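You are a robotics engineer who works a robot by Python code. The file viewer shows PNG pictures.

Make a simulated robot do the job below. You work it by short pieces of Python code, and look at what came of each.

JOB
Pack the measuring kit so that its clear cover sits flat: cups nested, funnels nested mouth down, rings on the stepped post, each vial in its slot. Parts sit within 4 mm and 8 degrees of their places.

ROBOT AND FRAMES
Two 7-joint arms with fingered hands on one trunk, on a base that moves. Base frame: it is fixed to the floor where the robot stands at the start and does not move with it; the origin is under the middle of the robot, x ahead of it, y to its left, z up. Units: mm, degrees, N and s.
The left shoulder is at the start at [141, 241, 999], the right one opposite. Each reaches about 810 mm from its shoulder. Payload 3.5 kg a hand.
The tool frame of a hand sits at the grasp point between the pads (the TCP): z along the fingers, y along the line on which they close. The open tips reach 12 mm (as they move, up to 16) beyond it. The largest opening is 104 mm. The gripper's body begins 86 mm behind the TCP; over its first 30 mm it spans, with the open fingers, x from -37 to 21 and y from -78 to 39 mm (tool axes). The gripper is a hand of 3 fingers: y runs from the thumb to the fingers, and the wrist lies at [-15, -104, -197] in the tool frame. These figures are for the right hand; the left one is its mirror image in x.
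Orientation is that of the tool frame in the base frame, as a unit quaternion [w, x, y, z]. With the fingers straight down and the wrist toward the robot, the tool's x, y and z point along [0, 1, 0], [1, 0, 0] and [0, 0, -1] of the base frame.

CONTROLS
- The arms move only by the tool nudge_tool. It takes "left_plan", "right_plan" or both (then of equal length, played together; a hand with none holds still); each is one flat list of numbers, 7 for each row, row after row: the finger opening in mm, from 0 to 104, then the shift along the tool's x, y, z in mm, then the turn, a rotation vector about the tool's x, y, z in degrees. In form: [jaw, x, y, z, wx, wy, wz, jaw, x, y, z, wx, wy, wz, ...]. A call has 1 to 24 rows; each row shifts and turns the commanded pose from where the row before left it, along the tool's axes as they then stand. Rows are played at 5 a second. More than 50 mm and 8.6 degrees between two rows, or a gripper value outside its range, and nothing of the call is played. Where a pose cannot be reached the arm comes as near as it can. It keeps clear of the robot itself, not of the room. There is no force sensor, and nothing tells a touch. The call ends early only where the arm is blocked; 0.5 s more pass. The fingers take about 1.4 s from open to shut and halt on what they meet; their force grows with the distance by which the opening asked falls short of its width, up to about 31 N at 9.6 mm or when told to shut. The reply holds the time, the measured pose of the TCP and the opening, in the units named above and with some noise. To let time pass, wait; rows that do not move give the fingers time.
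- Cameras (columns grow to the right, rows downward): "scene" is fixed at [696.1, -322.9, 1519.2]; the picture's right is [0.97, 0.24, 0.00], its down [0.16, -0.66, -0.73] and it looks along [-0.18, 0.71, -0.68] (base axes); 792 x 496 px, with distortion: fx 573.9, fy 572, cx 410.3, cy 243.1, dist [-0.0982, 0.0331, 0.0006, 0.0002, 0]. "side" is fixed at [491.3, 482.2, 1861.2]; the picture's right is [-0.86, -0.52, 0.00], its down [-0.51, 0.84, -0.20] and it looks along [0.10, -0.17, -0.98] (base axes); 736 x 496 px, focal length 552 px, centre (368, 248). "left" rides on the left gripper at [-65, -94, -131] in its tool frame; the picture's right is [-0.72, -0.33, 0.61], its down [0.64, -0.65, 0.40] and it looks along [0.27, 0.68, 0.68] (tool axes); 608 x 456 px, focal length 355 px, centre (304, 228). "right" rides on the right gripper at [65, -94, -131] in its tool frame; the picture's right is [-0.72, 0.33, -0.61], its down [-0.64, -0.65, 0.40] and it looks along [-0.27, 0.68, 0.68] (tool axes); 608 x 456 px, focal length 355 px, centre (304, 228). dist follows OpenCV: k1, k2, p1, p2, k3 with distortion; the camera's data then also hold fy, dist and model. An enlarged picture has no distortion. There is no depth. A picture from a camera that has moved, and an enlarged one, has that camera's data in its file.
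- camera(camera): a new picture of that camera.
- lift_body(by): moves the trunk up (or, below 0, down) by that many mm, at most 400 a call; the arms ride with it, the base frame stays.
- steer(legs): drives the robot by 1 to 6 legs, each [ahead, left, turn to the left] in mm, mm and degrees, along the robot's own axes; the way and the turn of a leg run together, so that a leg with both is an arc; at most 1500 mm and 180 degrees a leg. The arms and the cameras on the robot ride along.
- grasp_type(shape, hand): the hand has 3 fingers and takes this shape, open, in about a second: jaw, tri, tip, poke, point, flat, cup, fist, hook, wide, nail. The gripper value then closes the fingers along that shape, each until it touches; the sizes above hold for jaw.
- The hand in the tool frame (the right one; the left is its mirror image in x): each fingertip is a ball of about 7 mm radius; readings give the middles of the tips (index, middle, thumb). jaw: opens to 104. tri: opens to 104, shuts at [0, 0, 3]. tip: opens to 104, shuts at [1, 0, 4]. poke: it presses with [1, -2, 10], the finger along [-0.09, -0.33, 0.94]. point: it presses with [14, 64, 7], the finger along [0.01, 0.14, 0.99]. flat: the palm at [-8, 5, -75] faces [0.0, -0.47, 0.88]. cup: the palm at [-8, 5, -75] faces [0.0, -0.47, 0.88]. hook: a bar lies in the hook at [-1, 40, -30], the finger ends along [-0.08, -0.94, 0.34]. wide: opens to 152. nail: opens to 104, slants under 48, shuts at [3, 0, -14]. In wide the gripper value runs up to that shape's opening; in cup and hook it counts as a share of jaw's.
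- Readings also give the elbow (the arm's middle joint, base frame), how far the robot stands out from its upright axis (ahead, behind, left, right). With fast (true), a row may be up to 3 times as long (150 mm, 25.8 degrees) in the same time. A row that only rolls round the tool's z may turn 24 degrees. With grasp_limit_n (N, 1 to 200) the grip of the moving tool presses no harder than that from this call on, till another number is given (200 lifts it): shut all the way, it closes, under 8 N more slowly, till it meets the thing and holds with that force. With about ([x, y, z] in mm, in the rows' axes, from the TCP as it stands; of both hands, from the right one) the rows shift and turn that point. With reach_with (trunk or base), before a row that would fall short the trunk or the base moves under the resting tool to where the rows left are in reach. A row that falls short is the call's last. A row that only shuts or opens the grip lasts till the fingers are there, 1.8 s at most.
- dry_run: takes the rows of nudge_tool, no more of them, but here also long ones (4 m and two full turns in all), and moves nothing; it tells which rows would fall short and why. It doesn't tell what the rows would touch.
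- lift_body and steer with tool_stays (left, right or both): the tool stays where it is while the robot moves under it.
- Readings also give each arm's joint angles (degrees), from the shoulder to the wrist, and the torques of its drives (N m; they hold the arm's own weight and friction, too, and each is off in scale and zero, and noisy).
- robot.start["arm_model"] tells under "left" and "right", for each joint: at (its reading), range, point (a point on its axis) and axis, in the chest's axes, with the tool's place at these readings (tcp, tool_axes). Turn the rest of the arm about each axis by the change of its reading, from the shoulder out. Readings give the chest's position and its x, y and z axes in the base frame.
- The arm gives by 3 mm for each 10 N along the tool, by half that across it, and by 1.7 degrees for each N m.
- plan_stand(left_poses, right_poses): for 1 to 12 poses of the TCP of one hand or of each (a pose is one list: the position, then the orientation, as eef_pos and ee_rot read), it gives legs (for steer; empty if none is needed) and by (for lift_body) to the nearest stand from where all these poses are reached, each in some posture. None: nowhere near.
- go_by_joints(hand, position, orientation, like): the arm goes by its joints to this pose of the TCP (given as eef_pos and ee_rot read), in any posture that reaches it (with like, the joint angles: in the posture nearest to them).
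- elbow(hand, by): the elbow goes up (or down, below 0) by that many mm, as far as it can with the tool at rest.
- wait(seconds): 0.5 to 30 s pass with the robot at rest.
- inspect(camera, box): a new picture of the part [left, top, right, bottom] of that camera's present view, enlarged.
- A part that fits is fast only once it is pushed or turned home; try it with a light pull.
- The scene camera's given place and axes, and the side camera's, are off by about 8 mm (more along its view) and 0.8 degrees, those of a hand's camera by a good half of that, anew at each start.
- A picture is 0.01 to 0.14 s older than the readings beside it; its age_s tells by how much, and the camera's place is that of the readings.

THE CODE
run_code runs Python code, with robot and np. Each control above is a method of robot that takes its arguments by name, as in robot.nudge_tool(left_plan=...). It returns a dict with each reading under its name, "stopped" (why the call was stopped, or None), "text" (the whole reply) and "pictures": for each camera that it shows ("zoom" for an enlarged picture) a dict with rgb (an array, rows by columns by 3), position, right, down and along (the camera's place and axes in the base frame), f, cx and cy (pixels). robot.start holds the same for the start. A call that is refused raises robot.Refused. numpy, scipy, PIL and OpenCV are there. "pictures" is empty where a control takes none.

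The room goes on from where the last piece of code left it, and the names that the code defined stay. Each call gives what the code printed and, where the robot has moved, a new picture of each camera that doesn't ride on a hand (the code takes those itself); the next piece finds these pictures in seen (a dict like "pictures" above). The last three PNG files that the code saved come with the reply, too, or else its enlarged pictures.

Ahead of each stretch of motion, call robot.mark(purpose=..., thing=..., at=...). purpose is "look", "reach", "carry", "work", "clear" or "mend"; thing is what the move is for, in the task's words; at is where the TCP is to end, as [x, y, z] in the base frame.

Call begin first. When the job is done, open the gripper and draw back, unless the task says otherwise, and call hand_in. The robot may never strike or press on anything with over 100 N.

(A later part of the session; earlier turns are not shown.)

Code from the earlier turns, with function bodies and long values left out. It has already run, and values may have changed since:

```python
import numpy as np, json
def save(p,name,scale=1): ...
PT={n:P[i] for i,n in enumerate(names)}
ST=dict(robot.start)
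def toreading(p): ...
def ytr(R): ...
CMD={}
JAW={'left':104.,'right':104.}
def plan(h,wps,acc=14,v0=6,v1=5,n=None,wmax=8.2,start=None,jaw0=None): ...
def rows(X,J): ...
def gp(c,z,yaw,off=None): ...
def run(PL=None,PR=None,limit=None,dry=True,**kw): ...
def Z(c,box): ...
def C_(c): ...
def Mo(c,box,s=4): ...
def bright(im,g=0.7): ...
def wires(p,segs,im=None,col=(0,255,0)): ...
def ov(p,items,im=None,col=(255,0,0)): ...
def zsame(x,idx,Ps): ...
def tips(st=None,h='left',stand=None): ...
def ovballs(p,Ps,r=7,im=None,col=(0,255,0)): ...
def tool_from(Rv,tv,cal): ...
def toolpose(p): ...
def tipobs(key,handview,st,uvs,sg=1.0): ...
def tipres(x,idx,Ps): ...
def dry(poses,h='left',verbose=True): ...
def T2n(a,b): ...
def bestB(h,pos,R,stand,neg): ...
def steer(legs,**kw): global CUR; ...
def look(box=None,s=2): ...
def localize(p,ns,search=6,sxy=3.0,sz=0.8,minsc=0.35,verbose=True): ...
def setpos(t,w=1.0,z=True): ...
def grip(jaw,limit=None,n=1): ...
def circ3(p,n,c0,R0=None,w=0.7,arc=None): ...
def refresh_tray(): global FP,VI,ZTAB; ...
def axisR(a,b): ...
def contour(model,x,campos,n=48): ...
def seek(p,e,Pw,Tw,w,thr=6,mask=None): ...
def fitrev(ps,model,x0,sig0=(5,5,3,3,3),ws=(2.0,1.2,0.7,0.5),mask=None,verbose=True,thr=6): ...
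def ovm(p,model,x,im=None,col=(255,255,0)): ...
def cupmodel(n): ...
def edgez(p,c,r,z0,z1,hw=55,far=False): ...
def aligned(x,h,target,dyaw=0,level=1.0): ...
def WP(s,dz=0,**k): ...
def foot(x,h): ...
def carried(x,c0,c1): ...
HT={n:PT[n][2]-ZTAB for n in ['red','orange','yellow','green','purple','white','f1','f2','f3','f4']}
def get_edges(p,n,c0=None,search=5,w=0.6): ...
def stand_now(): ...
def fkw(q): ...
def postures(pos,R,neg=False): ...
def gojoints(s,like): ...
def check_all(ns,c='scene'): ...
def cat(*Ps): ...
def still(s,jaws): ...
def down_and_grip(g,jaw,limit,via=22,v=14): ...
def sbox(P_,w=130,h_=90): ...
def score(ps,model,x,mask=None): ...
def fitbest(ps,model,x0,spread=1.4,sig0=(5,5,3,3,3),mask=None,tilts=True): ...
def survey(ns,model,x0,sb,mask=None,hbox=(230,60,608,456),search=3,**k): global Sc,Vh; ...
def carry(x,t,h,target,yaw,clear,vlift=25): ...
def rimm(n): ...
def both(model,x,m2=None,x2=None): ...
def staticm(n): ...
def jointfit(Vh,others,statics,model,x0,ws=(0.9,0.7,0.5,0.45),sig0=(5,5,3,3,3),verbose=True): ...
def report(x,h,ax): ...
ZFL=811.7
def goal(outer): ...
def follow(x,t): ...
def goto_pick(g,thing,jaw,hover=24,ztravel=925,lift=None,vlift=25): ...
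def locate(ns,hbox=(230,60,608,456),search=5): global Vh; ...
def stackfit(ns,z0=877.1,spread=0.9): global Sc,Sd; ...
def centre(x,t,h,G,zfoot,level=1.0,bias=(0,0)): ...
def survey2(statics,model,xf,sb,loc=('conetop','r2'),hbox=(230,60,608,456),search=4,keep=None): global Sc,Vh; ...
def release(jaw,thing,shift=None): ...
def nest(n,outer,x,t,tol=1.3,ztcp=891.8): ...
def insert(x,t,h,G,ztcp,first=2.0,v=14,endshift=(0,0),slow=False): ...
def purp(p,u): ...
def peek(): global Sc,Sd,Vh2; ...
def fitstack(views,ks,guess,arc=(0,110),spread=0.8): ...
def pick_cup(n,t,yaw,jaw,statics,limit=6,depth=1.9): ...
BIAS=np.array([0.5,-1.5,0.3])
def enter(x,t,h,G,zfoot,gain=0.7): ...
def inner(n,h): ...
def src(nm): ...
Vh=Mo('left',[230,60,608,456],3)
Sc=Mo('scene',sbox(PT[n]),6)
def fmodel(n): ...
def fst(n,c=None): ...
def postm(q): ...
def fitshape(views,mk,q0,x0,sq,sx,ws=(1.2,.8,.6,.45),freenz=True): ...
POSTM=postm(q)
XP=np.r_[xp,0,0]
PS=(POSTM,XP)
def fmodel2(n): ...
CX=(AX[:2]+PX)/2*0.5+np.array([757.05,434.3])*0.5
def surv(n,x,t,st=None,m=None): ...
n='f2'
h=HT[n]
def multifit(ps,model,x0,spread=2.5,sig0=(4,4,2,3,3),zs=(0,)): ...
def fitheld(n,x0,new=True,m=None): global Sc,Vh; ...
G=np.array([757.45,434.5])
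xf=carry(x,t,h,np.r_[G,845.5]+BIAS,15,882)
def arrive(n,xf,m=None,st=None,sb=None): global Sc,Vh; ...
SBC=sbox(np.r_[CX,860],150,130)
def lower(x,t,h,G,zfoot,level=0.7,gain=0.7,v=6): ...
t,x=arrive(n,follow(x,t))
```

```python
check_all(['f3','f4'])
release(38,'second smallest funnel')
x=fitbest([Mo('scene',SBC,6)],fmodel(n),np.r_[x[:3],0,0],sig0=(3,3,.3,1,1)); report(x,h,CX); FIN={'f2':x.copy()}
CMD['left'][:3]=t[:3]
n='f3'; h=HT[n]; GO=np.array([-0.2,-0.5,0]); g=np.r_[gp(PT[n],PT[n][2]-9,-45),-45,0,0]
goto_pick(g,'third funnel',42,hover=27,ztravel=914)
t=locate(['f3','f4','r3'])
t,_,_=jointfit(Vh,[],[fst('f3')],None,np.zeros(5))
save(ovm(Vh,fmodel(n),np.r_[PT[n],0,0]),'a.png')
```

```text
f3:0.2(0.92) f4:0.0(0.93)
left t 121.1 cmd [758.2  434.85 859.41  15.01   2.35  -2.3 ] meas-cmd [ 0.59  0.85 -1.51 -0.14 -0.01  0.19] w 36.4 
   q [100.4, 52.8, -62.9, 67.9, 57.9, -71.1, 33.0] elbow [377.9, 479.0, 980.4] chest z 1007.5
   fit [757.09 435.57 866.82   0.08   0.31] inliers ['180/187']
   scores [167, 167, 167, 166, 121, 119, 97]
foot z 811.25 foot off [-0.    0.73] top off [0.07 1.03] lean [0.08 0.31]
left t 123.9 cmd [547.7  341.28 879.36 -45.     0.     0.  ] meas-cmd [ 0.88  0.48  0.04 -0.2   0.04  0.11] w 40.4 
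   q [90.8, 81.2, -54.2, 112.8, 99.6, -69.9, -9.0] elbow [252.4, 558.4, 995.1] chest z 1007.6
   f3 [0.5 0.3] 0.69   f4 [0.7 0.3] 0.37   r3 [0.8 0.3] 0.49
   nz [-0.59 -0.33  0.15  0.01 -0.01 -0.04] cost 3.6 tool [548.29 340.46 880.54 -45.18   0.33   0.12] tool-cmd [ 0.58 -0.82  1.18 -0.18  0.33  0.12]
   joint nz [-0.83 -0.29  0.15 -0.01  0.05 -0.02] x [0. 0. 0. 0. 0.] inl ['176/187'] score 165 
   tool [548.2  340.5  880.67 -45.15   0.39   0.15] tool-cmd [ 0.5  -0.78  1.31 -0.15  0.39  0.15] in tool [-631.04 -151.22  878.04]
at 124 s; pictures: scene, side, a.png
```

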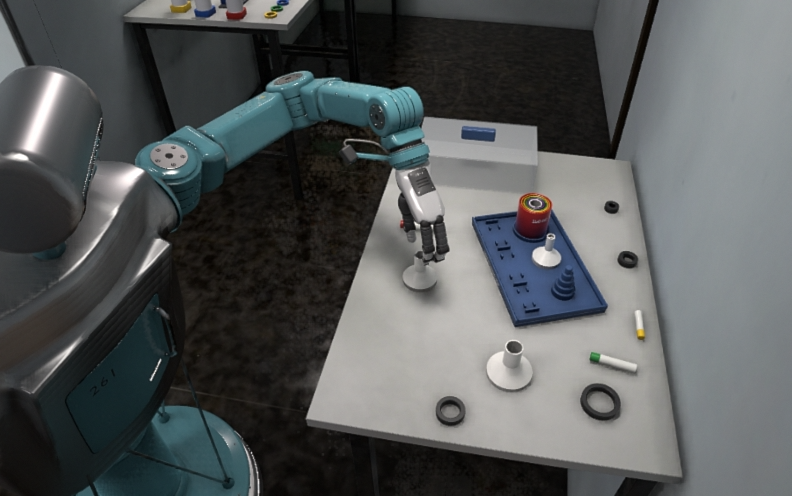

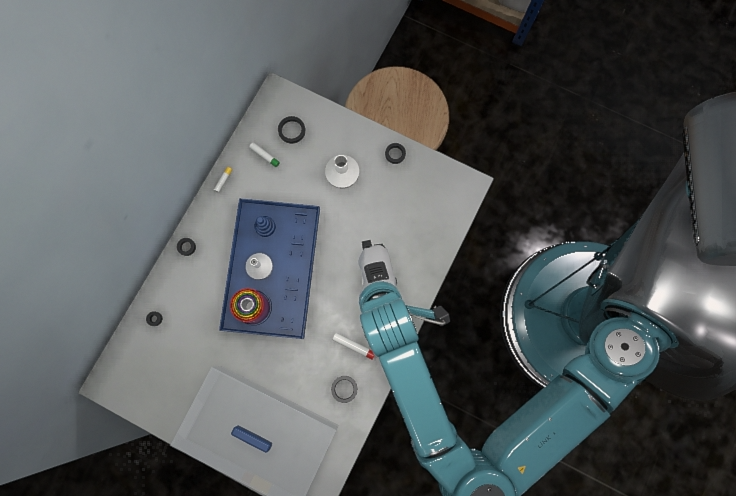

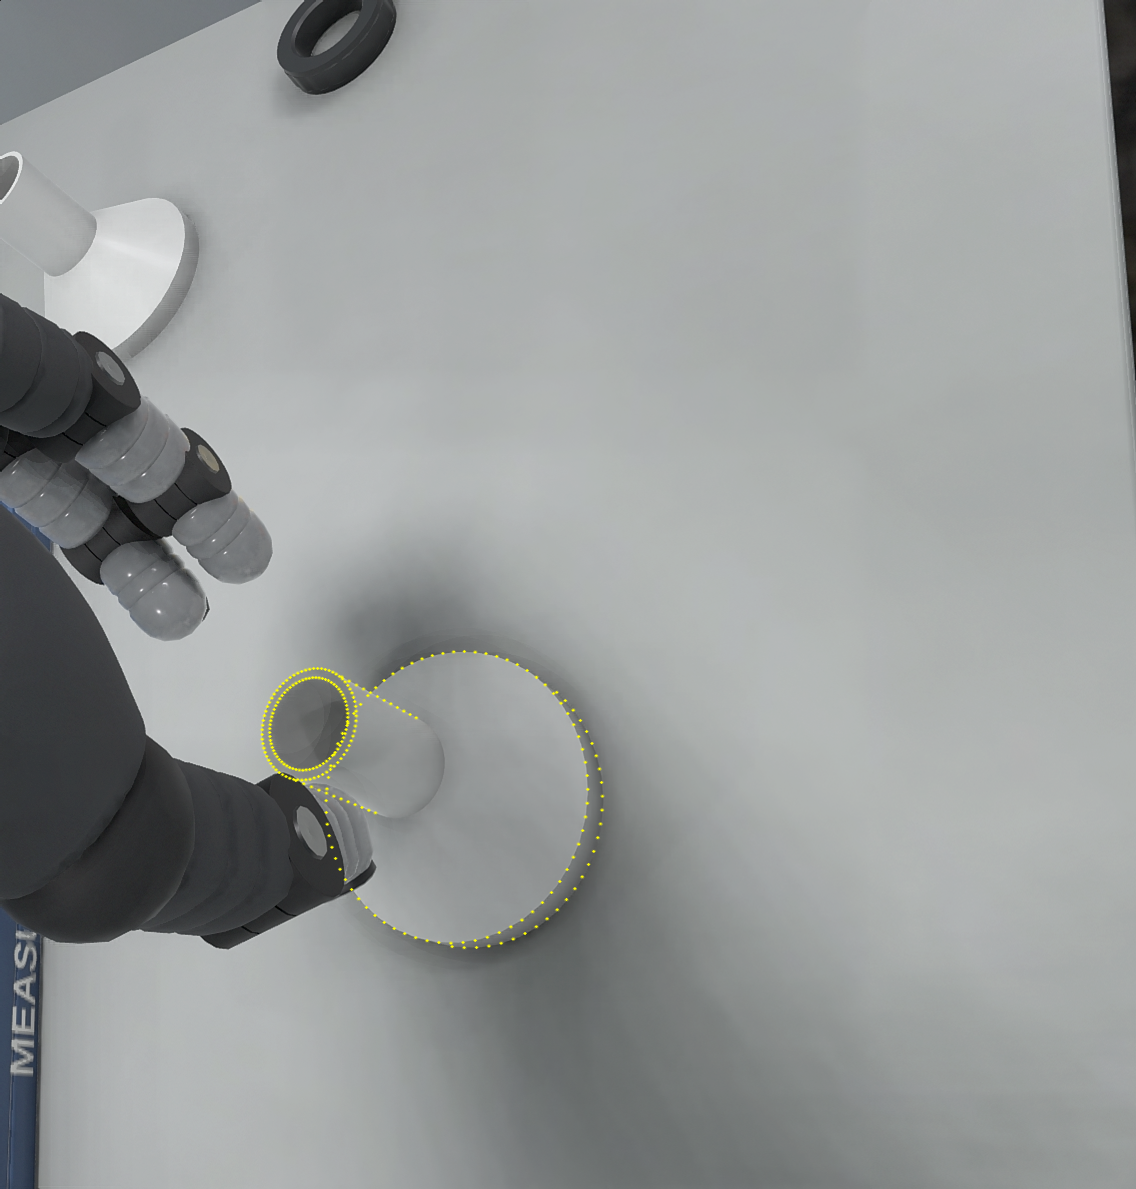

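```python
CMD['left'][:3]=t[:3]
PL=plan('left',[WP(g,v=10)],v0=5,v1=3)
run(cat(PL,still(PL[0][-1],[42,0])),limit=5)
print(ST['left_fingertips'])
t,x=fitheld(n,np.r_[PT[n],0,0]); both(fmodel(n),x)
```

```text
left t 126.5 cmd [547.7  341.28 852.36 -45.     0.     0.  ] meas-cmd [ 0.38  1.78 -2.16 -0.1   0.15  0.06] w 13.1 
   q [86.9, 82.5, -56.0, 114.0, 98.1, -64.7, -10.1] elbow [248.2, 563.8, 988.2] chest z 1007.6
[[-8.7, 10.5, 4.4], [8.0, 10.7, 4.7], [0.2, -17.7, 2.5]]
   scores [149, 114, 110, 109, 107, 104] [546.34 342.57 862.43   0.65  -0.18]
   scores [114, 113, 113, 113, 88, 85] [546.88 342.25 861.31   0.45   0.09]
   joint nz [-0.88  0.68 -0.23 -0.04  0.02  0.03] x [546.9  342.23 861.29   0.49  -0.04] inl ['157/187', '122/187'] score 258 
   tool [548.49 340.84 851.01 -45.17   0.47   0.04] tool-cmd [ 0.79 -0.44 -1.35 -0.17  0.47  0.04] in tool [ -0.14  -2.02 -10.3 ]
at 127 s; pictures: scene, side, a.png, b.png
```

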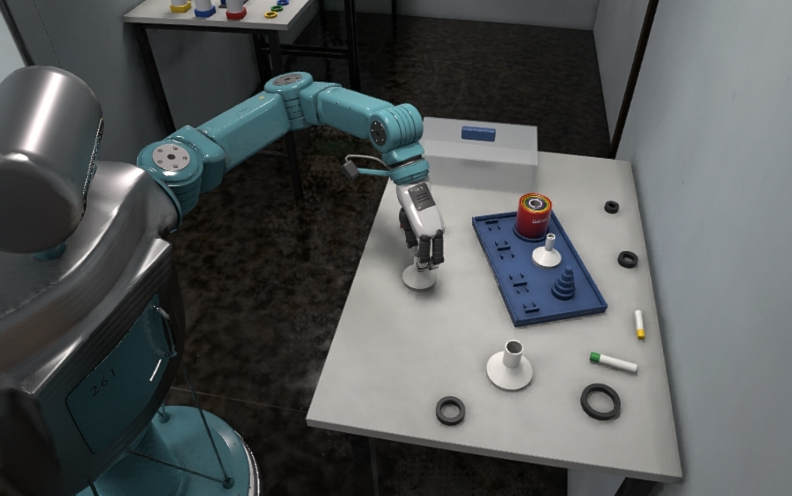

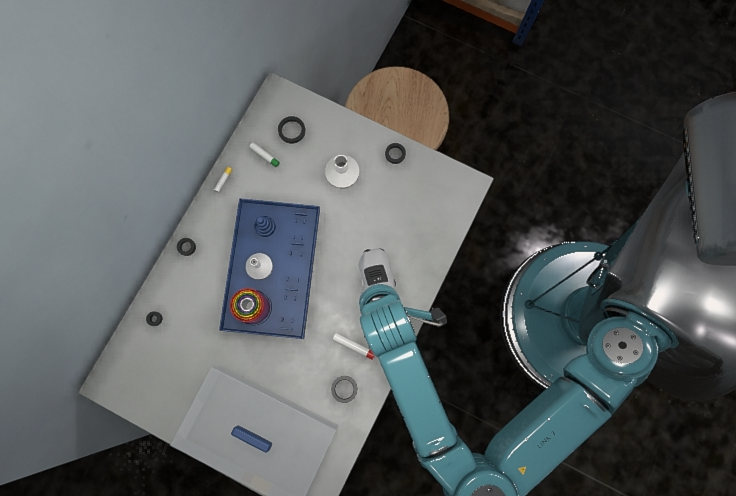

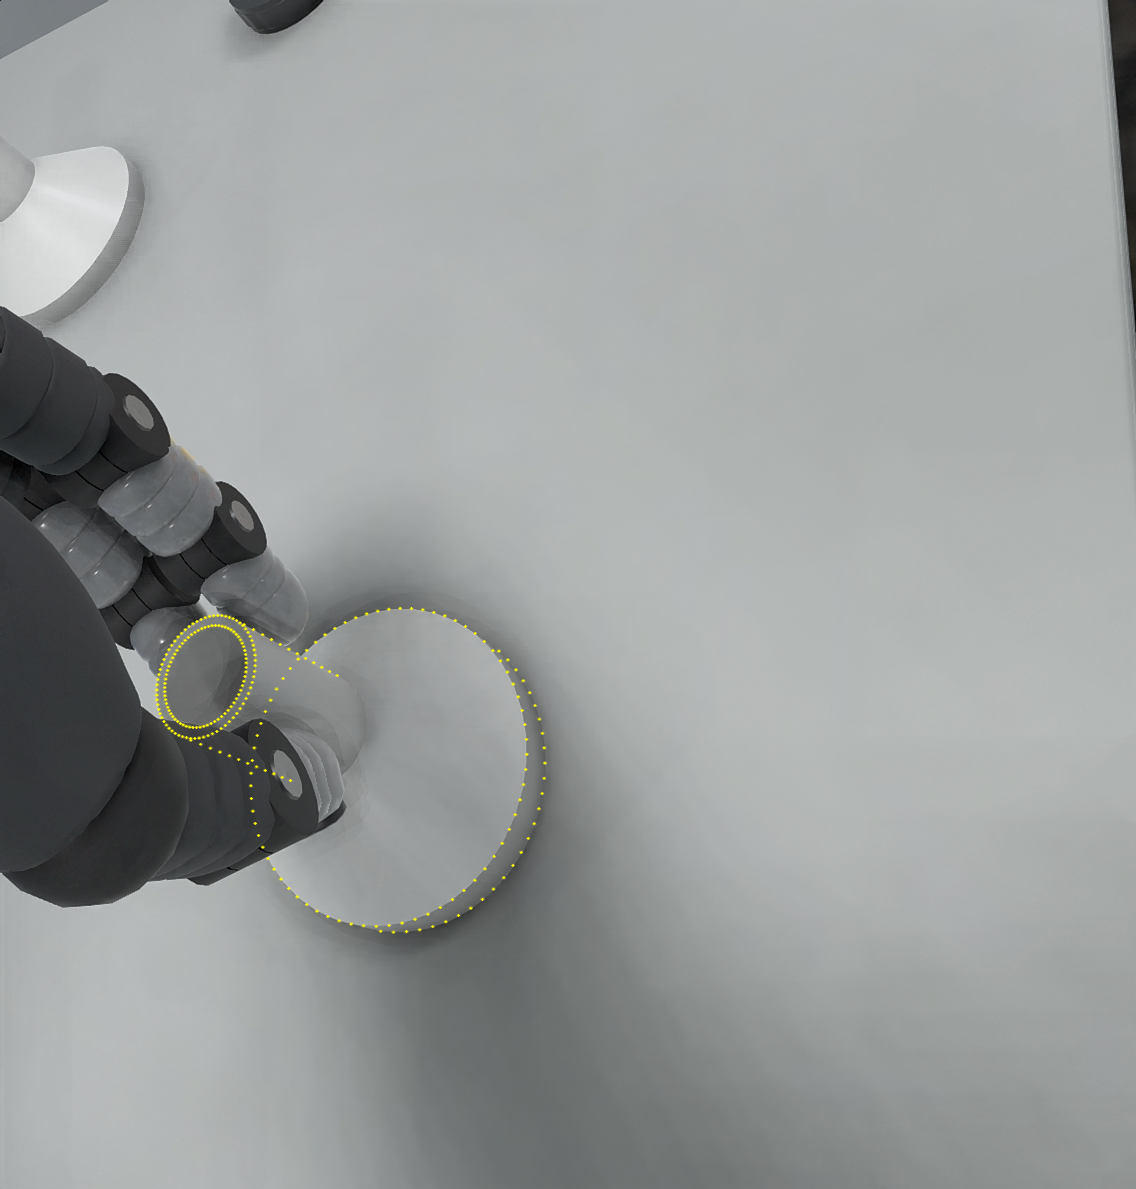

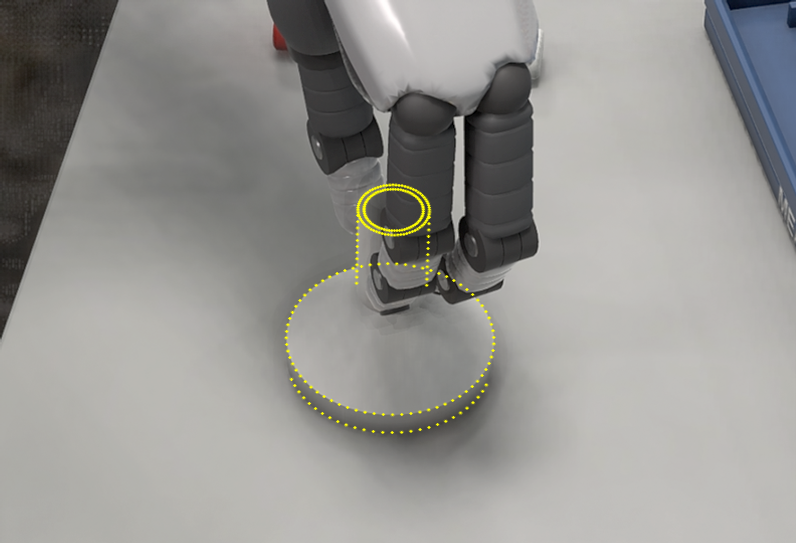

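```python
G=np.array([757.05,435.0])
robot.mark(purpose='carry',thing='third funnel',at=list(toreading([G[0],G[1],ZFL+h-10])))
xf=carry(x,t,h,np.r_[G,846.0]+np.array([0.8,-0.8,0]),15,886)
print(ST['left_fingertips'])
t,x=arrive(n,xf); report(x,h,G); both(fmodel(n),x,POSTM,XP)
```

```text
left t 129.8 cmd [759.9  434.96 895.26  15.     0.37   0.32] meas-cmd [-0.8   2.84 -1.06 -0.17 -0.1  -0.11] w 9.7 
   q [106.9, 49.1, -63.3, 62.1, 57.9, -77.8, 28.5] elbow [394.8, 463.7, 998.8] chest z 1005.9
[[-8.9, 10.2, 5.4], [9.7, 12.1, 4.8], [0.8, -16.5, 2.9]]
   scores [297, 270, 235, 228, 216, 215] [757.45 436.66 905.78   1.93  -2.02]
   joint nz [-1.81  0.57 -0.53 -0.14 -0.03 -0.  ] x [757.41 436.63 905.74   1.88  -2.03] inl ['38/38', '201/205', '159/187', '162/187'] score 534 
   tool [758.46 436.85 895.9   14.94   0.45   0.24] tool-cmd [-1.43  1.89  0.64 -0.06  0.08 -0.08] in tool [ 0.1  -1.   -9.85]
foot z 846.29 foot off [-1.6   3.73] top off [0.36 1.63] lean [ 1.88 -2.03]
at 130 s; pictures: scene, side, a.png, b.png
```

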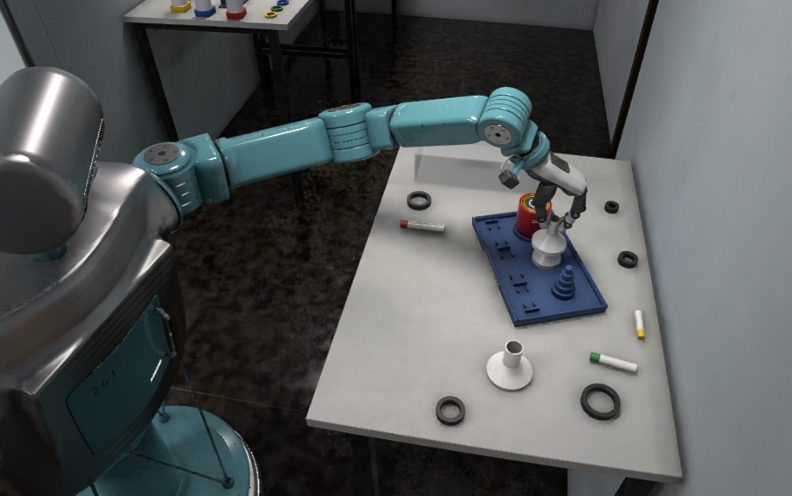

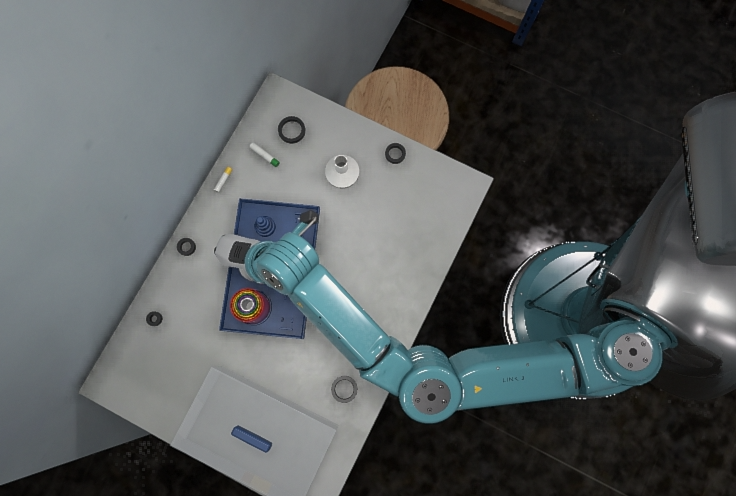

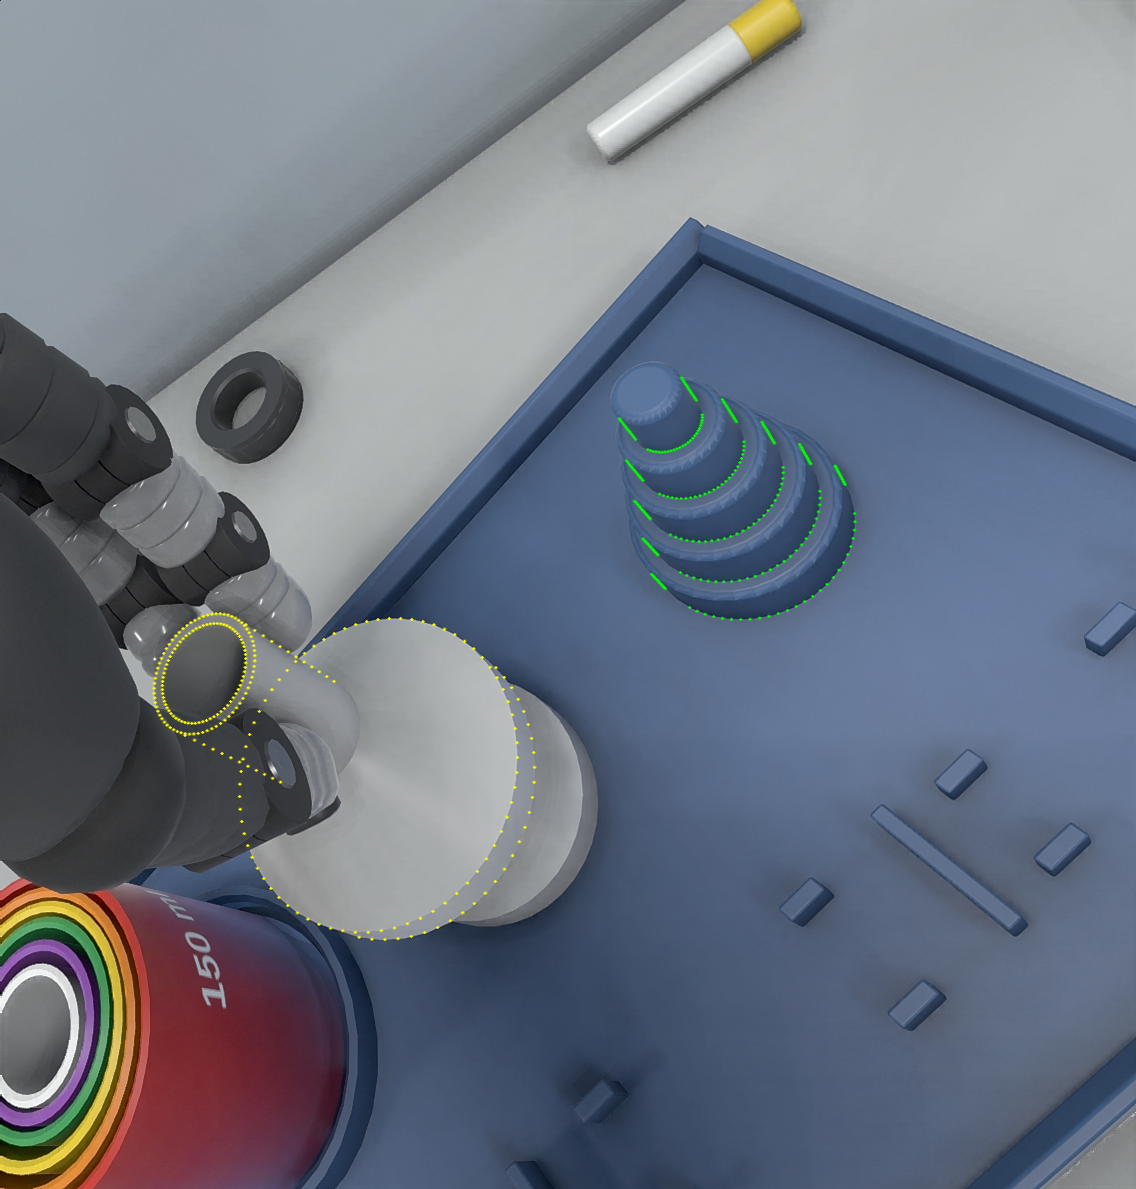

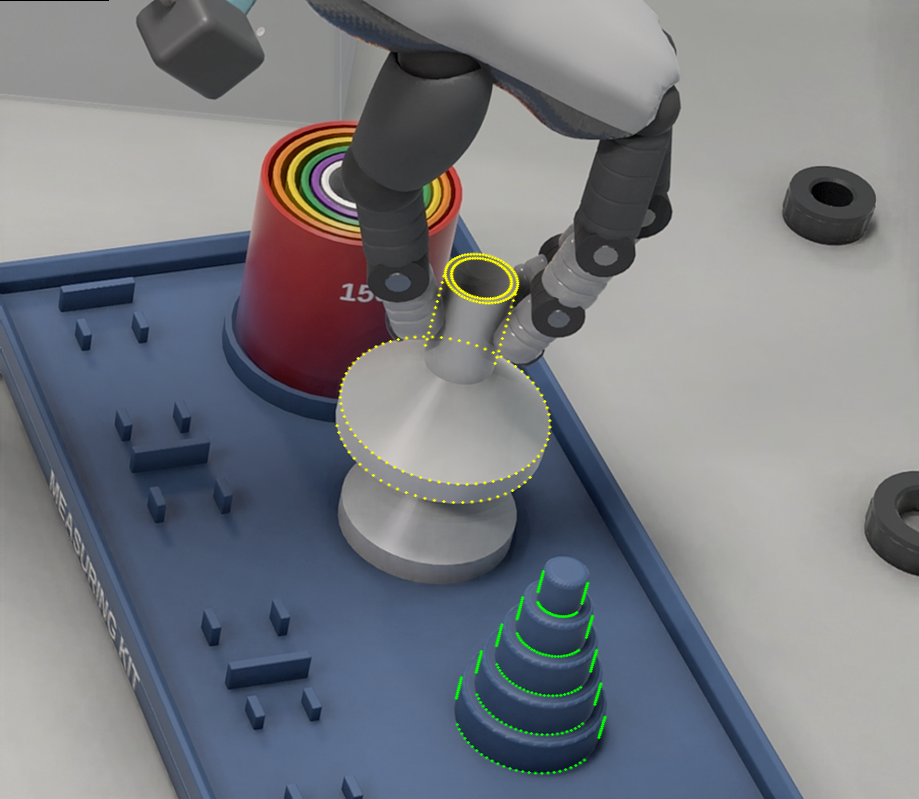

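```python
centre(x,t,h,G,839,level=1.0,bias=(-0.4,0))
t,x=arrive(n,follow(x,t)); report(x,h,G); both(fmodel(n),x)
```

```text
left t 130.8 cmd [758.03 434.87 888.72  15.01   1.67  -2.13] meas-cmd [ 0.66 -0.28 -1.22 -0.06  0.1   0.01] w 9.7 
   q [104.4, 51.2, -62.2, 65.6, 58.6, -75.2, 31.0] elbow [385.1, 472.5, 993.1] chest z 1005.9
   scores [307, 307, 307, 227, 214, 212] [756.79 434.28 897.35   0.02  -0.18]
   joint nz [-1.57 -0.06  0.13  0.04 -0.09  0.03] x [756.79 434.32 897.31   0.01  -0.16] inl ['38/38', '198/205', '162/187', '164/187'] score 533 
   tool [758.18 434.23 887.48  14.95   1.81  -2.19] tool-cmd [ 0.16 -0.64 -1.24 -0.06  0.14 -0.06] in tool [ 0.06 -1.02 -9.87]
foot z 837.78 foot off [-0.28 -0.52] top off [-0.26 -0.68] lean [ 0.01 -0.16]
at 131 s; pictures: scene, side, a.png, b.png
```

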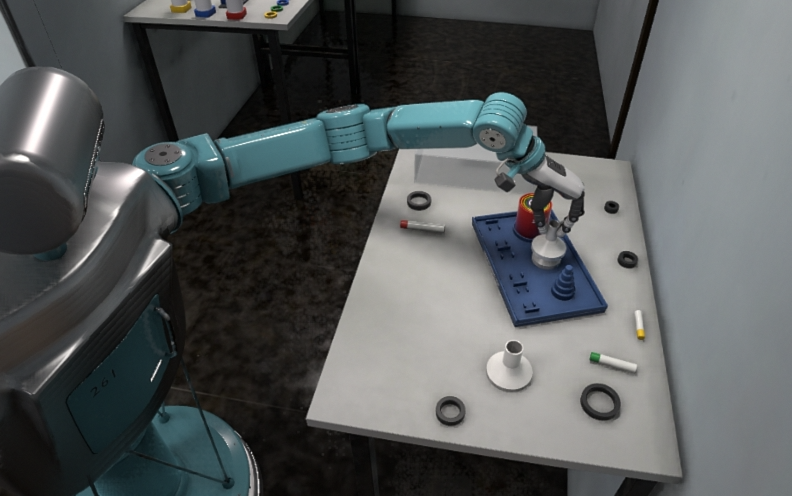

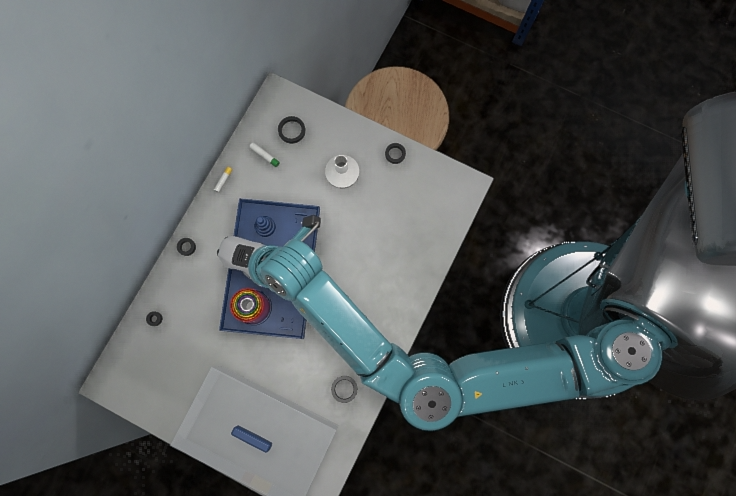

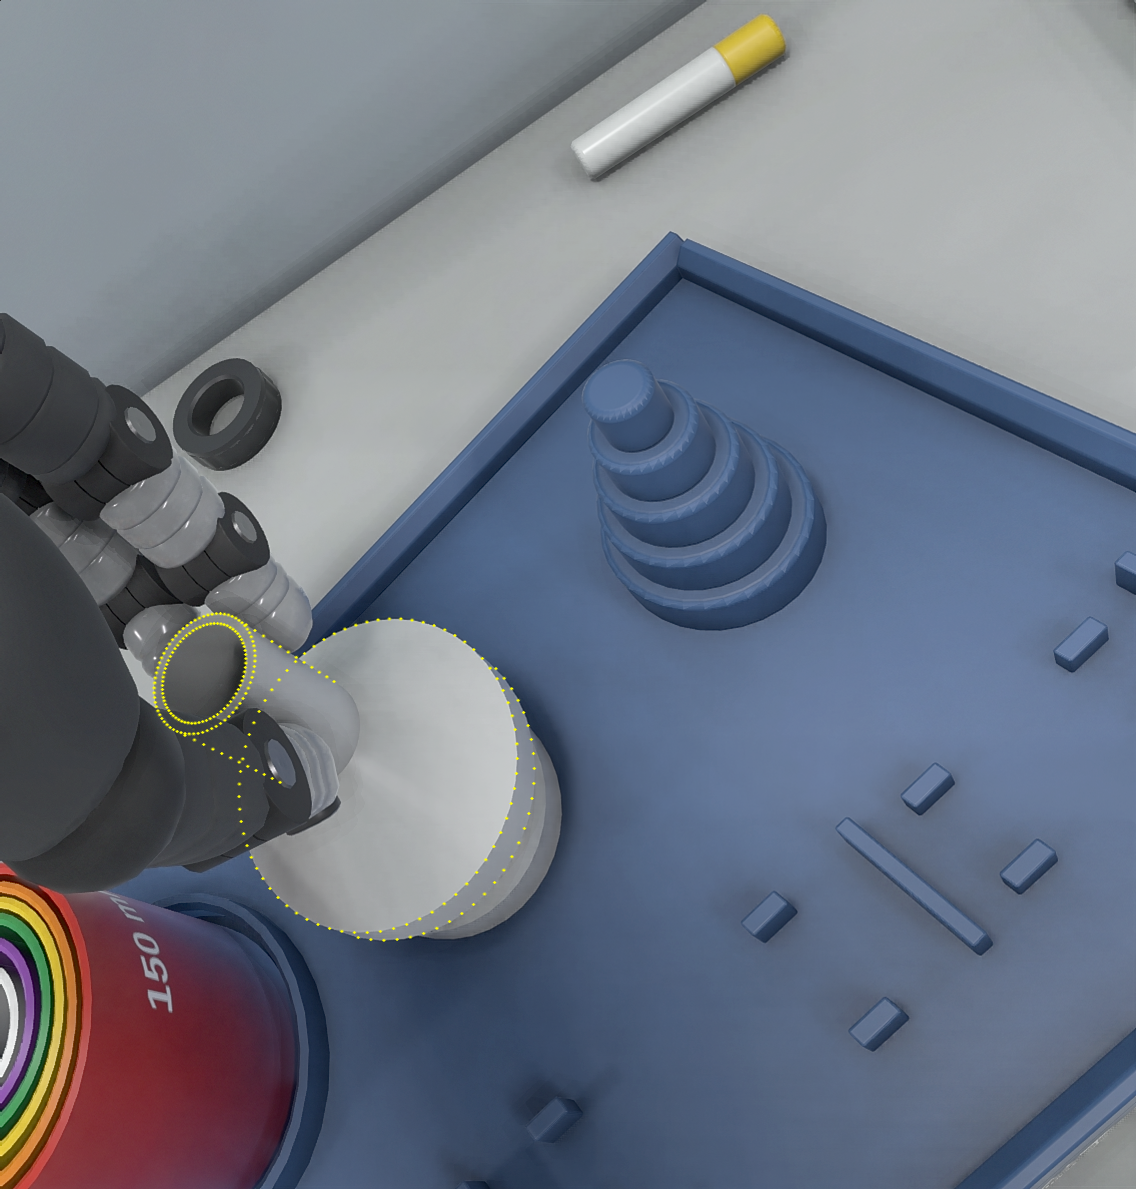

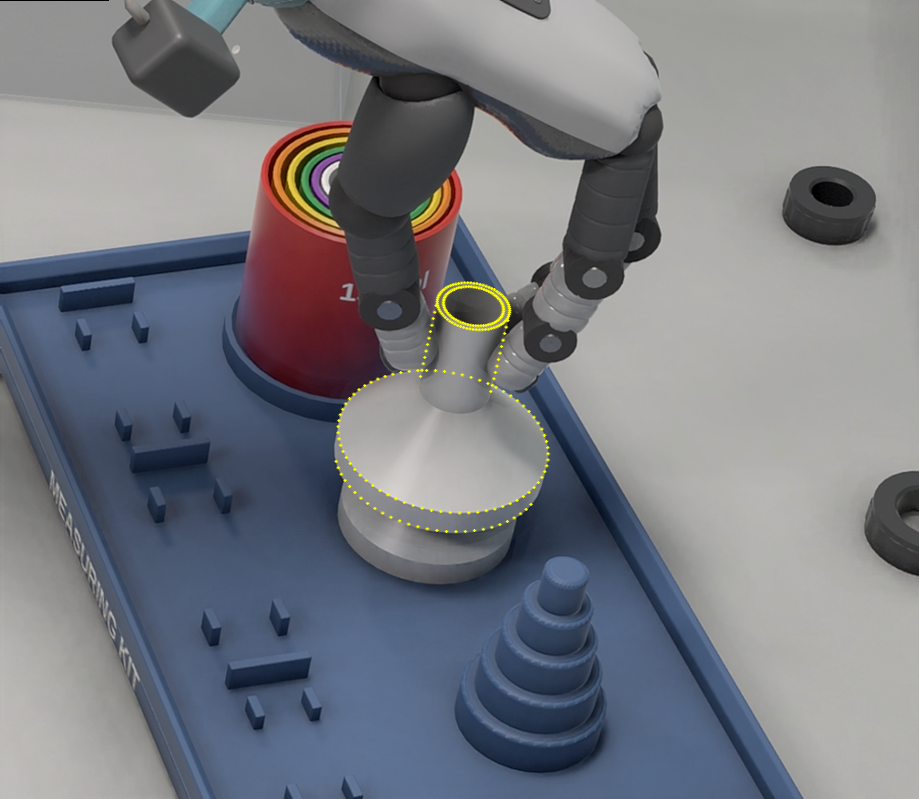

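```python
lower(x,t,h,G,812.0,level=0.5)
t,x=arrive(n,follow(x,t)); report(x,h,G); both(fmodel(n),x)
```

```text
left t 132.4 cmd [758.37 434.66 861.7   15.01   1.65  -2.21] meas-cmd [ 1.32  0.93 -0.7  -0.15  0.04  0.18] w 9.7 
   q [102.4, 52.4, -64.7, 66.6, 59.2, -71.6, 32.7] elbow [380.6, 474.0, 984.7] chest z 1005.8
   scores [303, 299, 282, 225, 223, 212] [757.31 434.83 871.59   0.06  -0.17]
   joint nz [-2.22 -0.34  0.82 -0.04 -0.02  0.1 ] x [757.28 434.84 871.54   0.02  -0.14] inl ['36/38', '201/205', '161/187', '171/187'] score 536 
   tool [758.68 434.75 861.71  14.99   1.81  -2.17] tool-cmd [ 0.31  0.09  0.01 -0.03  0.16  0.04] in tool [ 0.08 -1.02 -9.88]
foot z 812.01 foot off [ 0.21 -0.01] top off [ 0.23 -0.16] lean [ 0.02 -0.14]
at 132 s; pictures: scene, side, a.png, b.png
```

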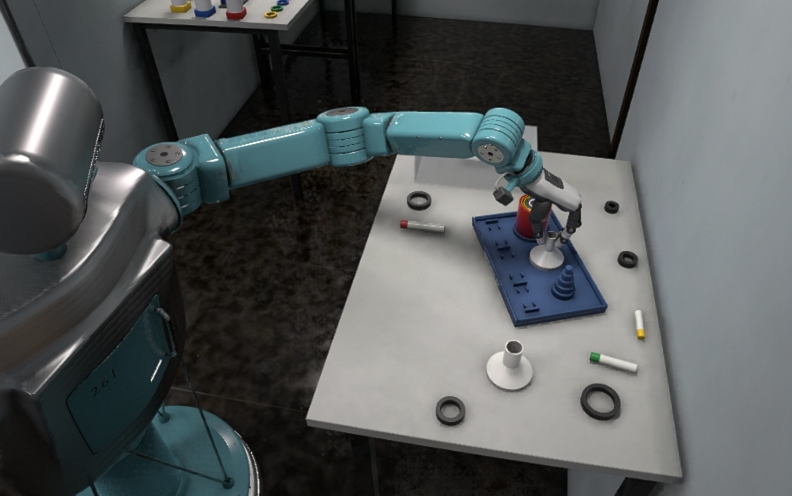

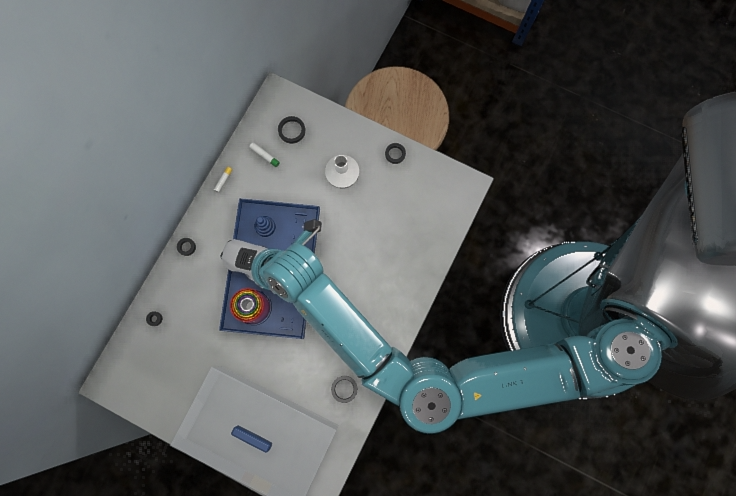

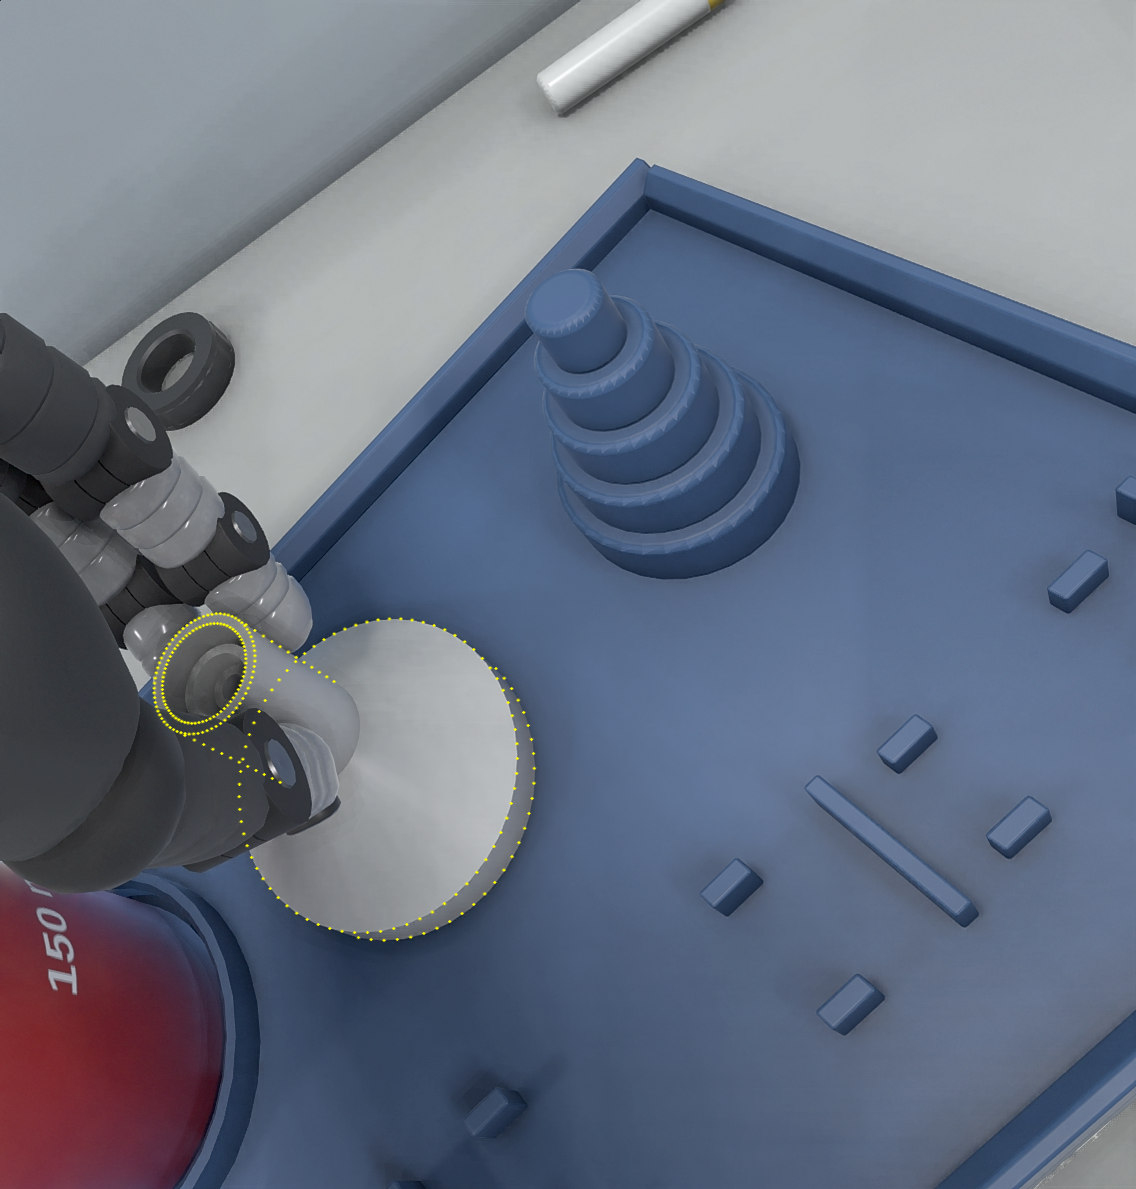

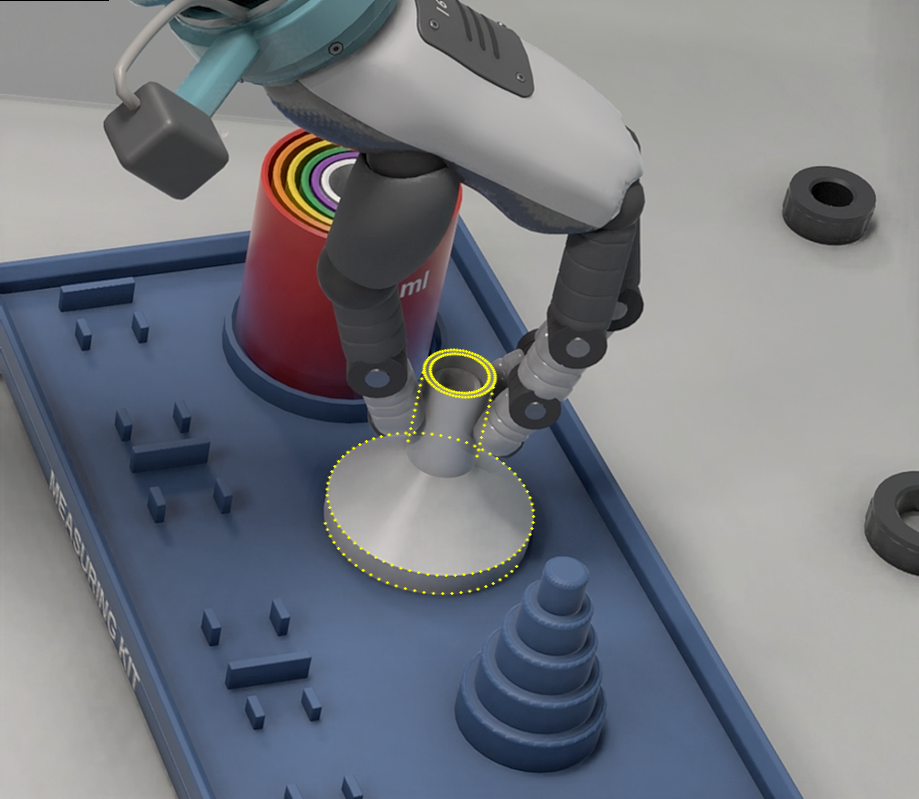

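```python
check_all(['f4'])
release(44,'third funnel')
x=fitbest([Mo('scene',SBC,6)],fmodel(n),np.r_[x[:3],0,0],sig0=(3,3,.3,1,1)); report(x,h,CX); FIN['f3']=x.copy()
CMD['left'][:3]=t[:3]
n='f4'; h=HT[n]; GO=np.array([0,-1.5,0]); g=np.r_[gp(PT[n],PT[n][2]-9,-35),-35,0,0]
goto_pick(g,'largest funnel',48,hover=27,ztravel=916)
t=locate(['f4','r5','r3'])
t,_,_=jointfit(Vh,[],[fst('f4')],None,np.zeros(5))
save(ovm(Vh,fmodel(n),np.r_[PT[n],0,0]),'a.png')
```

```text
f4:0.0(0.93)
left t 134.0 cmd [758.37 434.66 861.7   15.01   1.65  -2.21] meas-cmd [ 1.22  0.83 -0.7  -0.15  0.04  0.18] w 42.4 
   q [102.4, 52.4, -64.7, 66.6, 59.2, -71.6, 32.7] elbow [380.6, 474.0, 984.7] chest z 1005.8
   fit [756.93 434.32 871.61   0.05   0.23] inliers ['181/187']
   scores [169, 169, 169, 168, 165, 122, 101]
foot z 812.09 foot off [-0.13 -0.46] top off [-0.08 -0.22] lean [0.05 0.23]
left t 136.6 cmd [723.41 185.17 883.33 -35.     0.     0.  ] meas-cmd [-0.27 -0.7   0.67 -0.1   0.31  0.1 ] w 46.4 
   q [103.1, 35.8, -62.4, 75.3, 74.3, -74.2, 5.5] elbow [428.7, 403.1, 984.3] chest z 1007.6
   f4 [ 0.  -1.2] 0.52   r5 [ 0.5 -0.7] 0.09   r3 [-0.2 -1.3] 0.89
   nz [ 0.24  1.13 -0.32  0.   -0.01 -0.01] cost 1.5 tool [723.42 183.81 884.42 -35.15   0.46   0.25] tool-cmd [ 0.02 -1.36  1.09 -0.15  0.46  0.25]
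   joint nz [ 0.08  1.17 -0.3  -0.02  0.02  0.01] x [0. 0. 0. 0. 0.] inl ['165/187'] score 155 
   tool [723.35 183.81 884.52 -35.14   0.5    0.25] tool-cmd [-0.06 -1.36  1.19 -0.14  0.5   0.25] in tool [-570.51 -493.46  877.74]
at 137 s; pictures: scene, side, a.png
```

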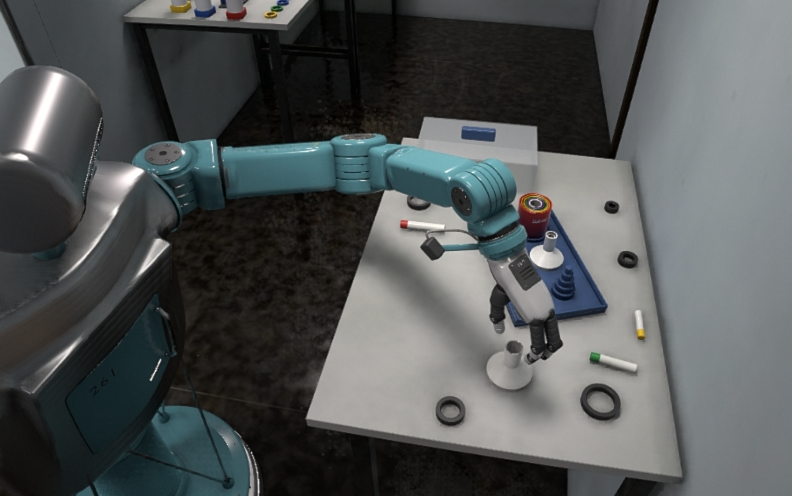

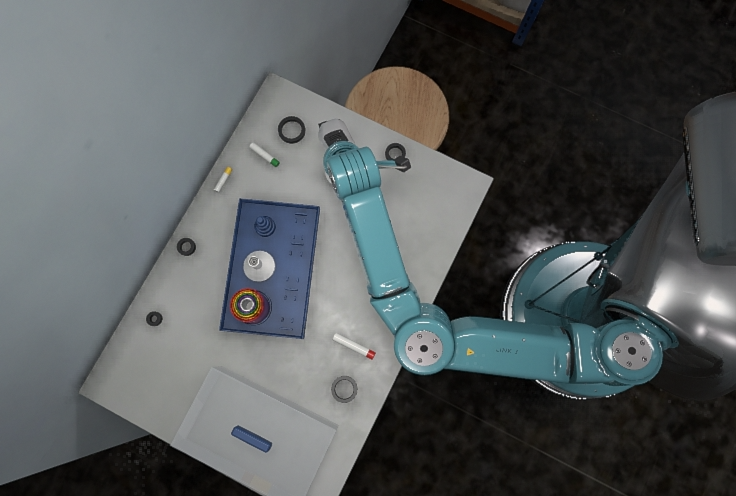

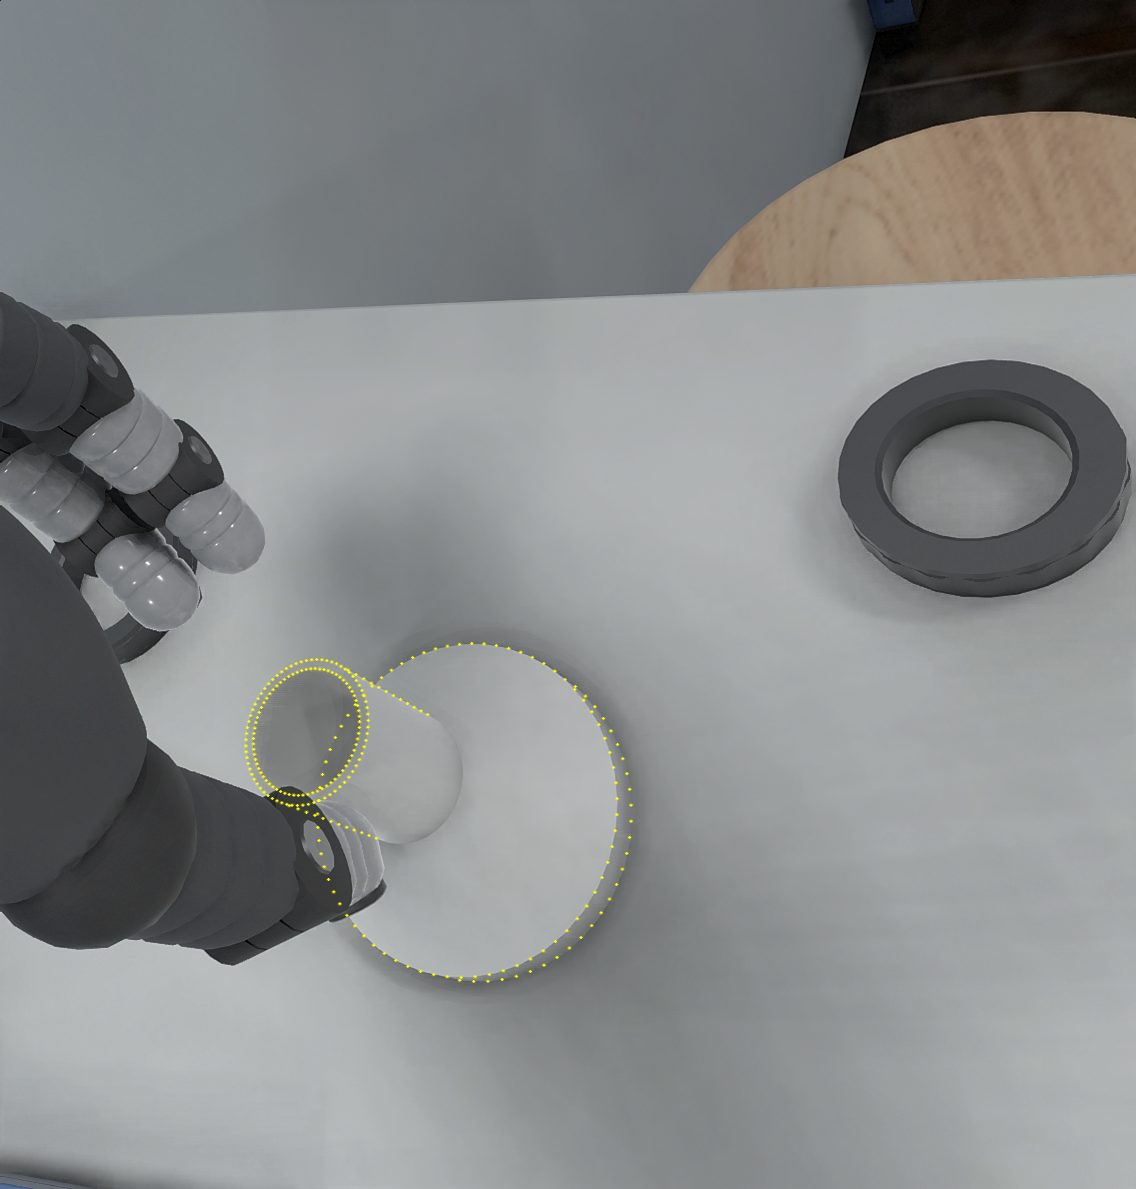

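```python
VR3=Vh
CMD['left'][:3]=t[:3]
PL=plan('left',[WP(g,v=10)],v0=5,v1=3)
run(cat(PL,still(PL[0][-1],[48,0])),limit=5)
print(ST['left_fingertips'])
t,x=fitheld(n,np.r_[PT[n],0,0]); both(fmodel(n),x)
```

```text
left t 139.5 cmd [723.41 185.17 856.33 -35.     0.     0.  ] meas-cmd [ 0.93  1.6  -1.83  0.05  0.31  0.1 ] w 21.3 
   q [99.8, 36.8, -62.6, 76.5, 73.0, -71.4, 5.5] elbow [424.4, 410.2, 969.8] chest z 1007.5
[[-8.9, 16.7, 4.3], [9.1, 16.1, 3.8], [0.9, -19.1, 2.6]]
   scores [153, 112, 102, 97, 96, 94] [722.12 184.22 865.72  -0.09  -0.49]
   scores [159, 158, 158, 158, 107, 106] [722.36 185.82 865.26  -0.11  -0.06]
   joint nz [-0.11  0.44 -0.21 -0.05 -0.02  0.06] x [722.34 185.72 865.37  -0.15  -0.26] inl ['163/187', '171/187'] score 305 
   tool [723.72 186.61 855.88 -35.12   0.49   0.24] tool-cmd [ 0.32  1.44 -0.45 -0.12  0.49  0.24] in tool [-1.48 -0.54 -9.5 ]
at 139 s; pictures: scene, side, a.png, b.png
```

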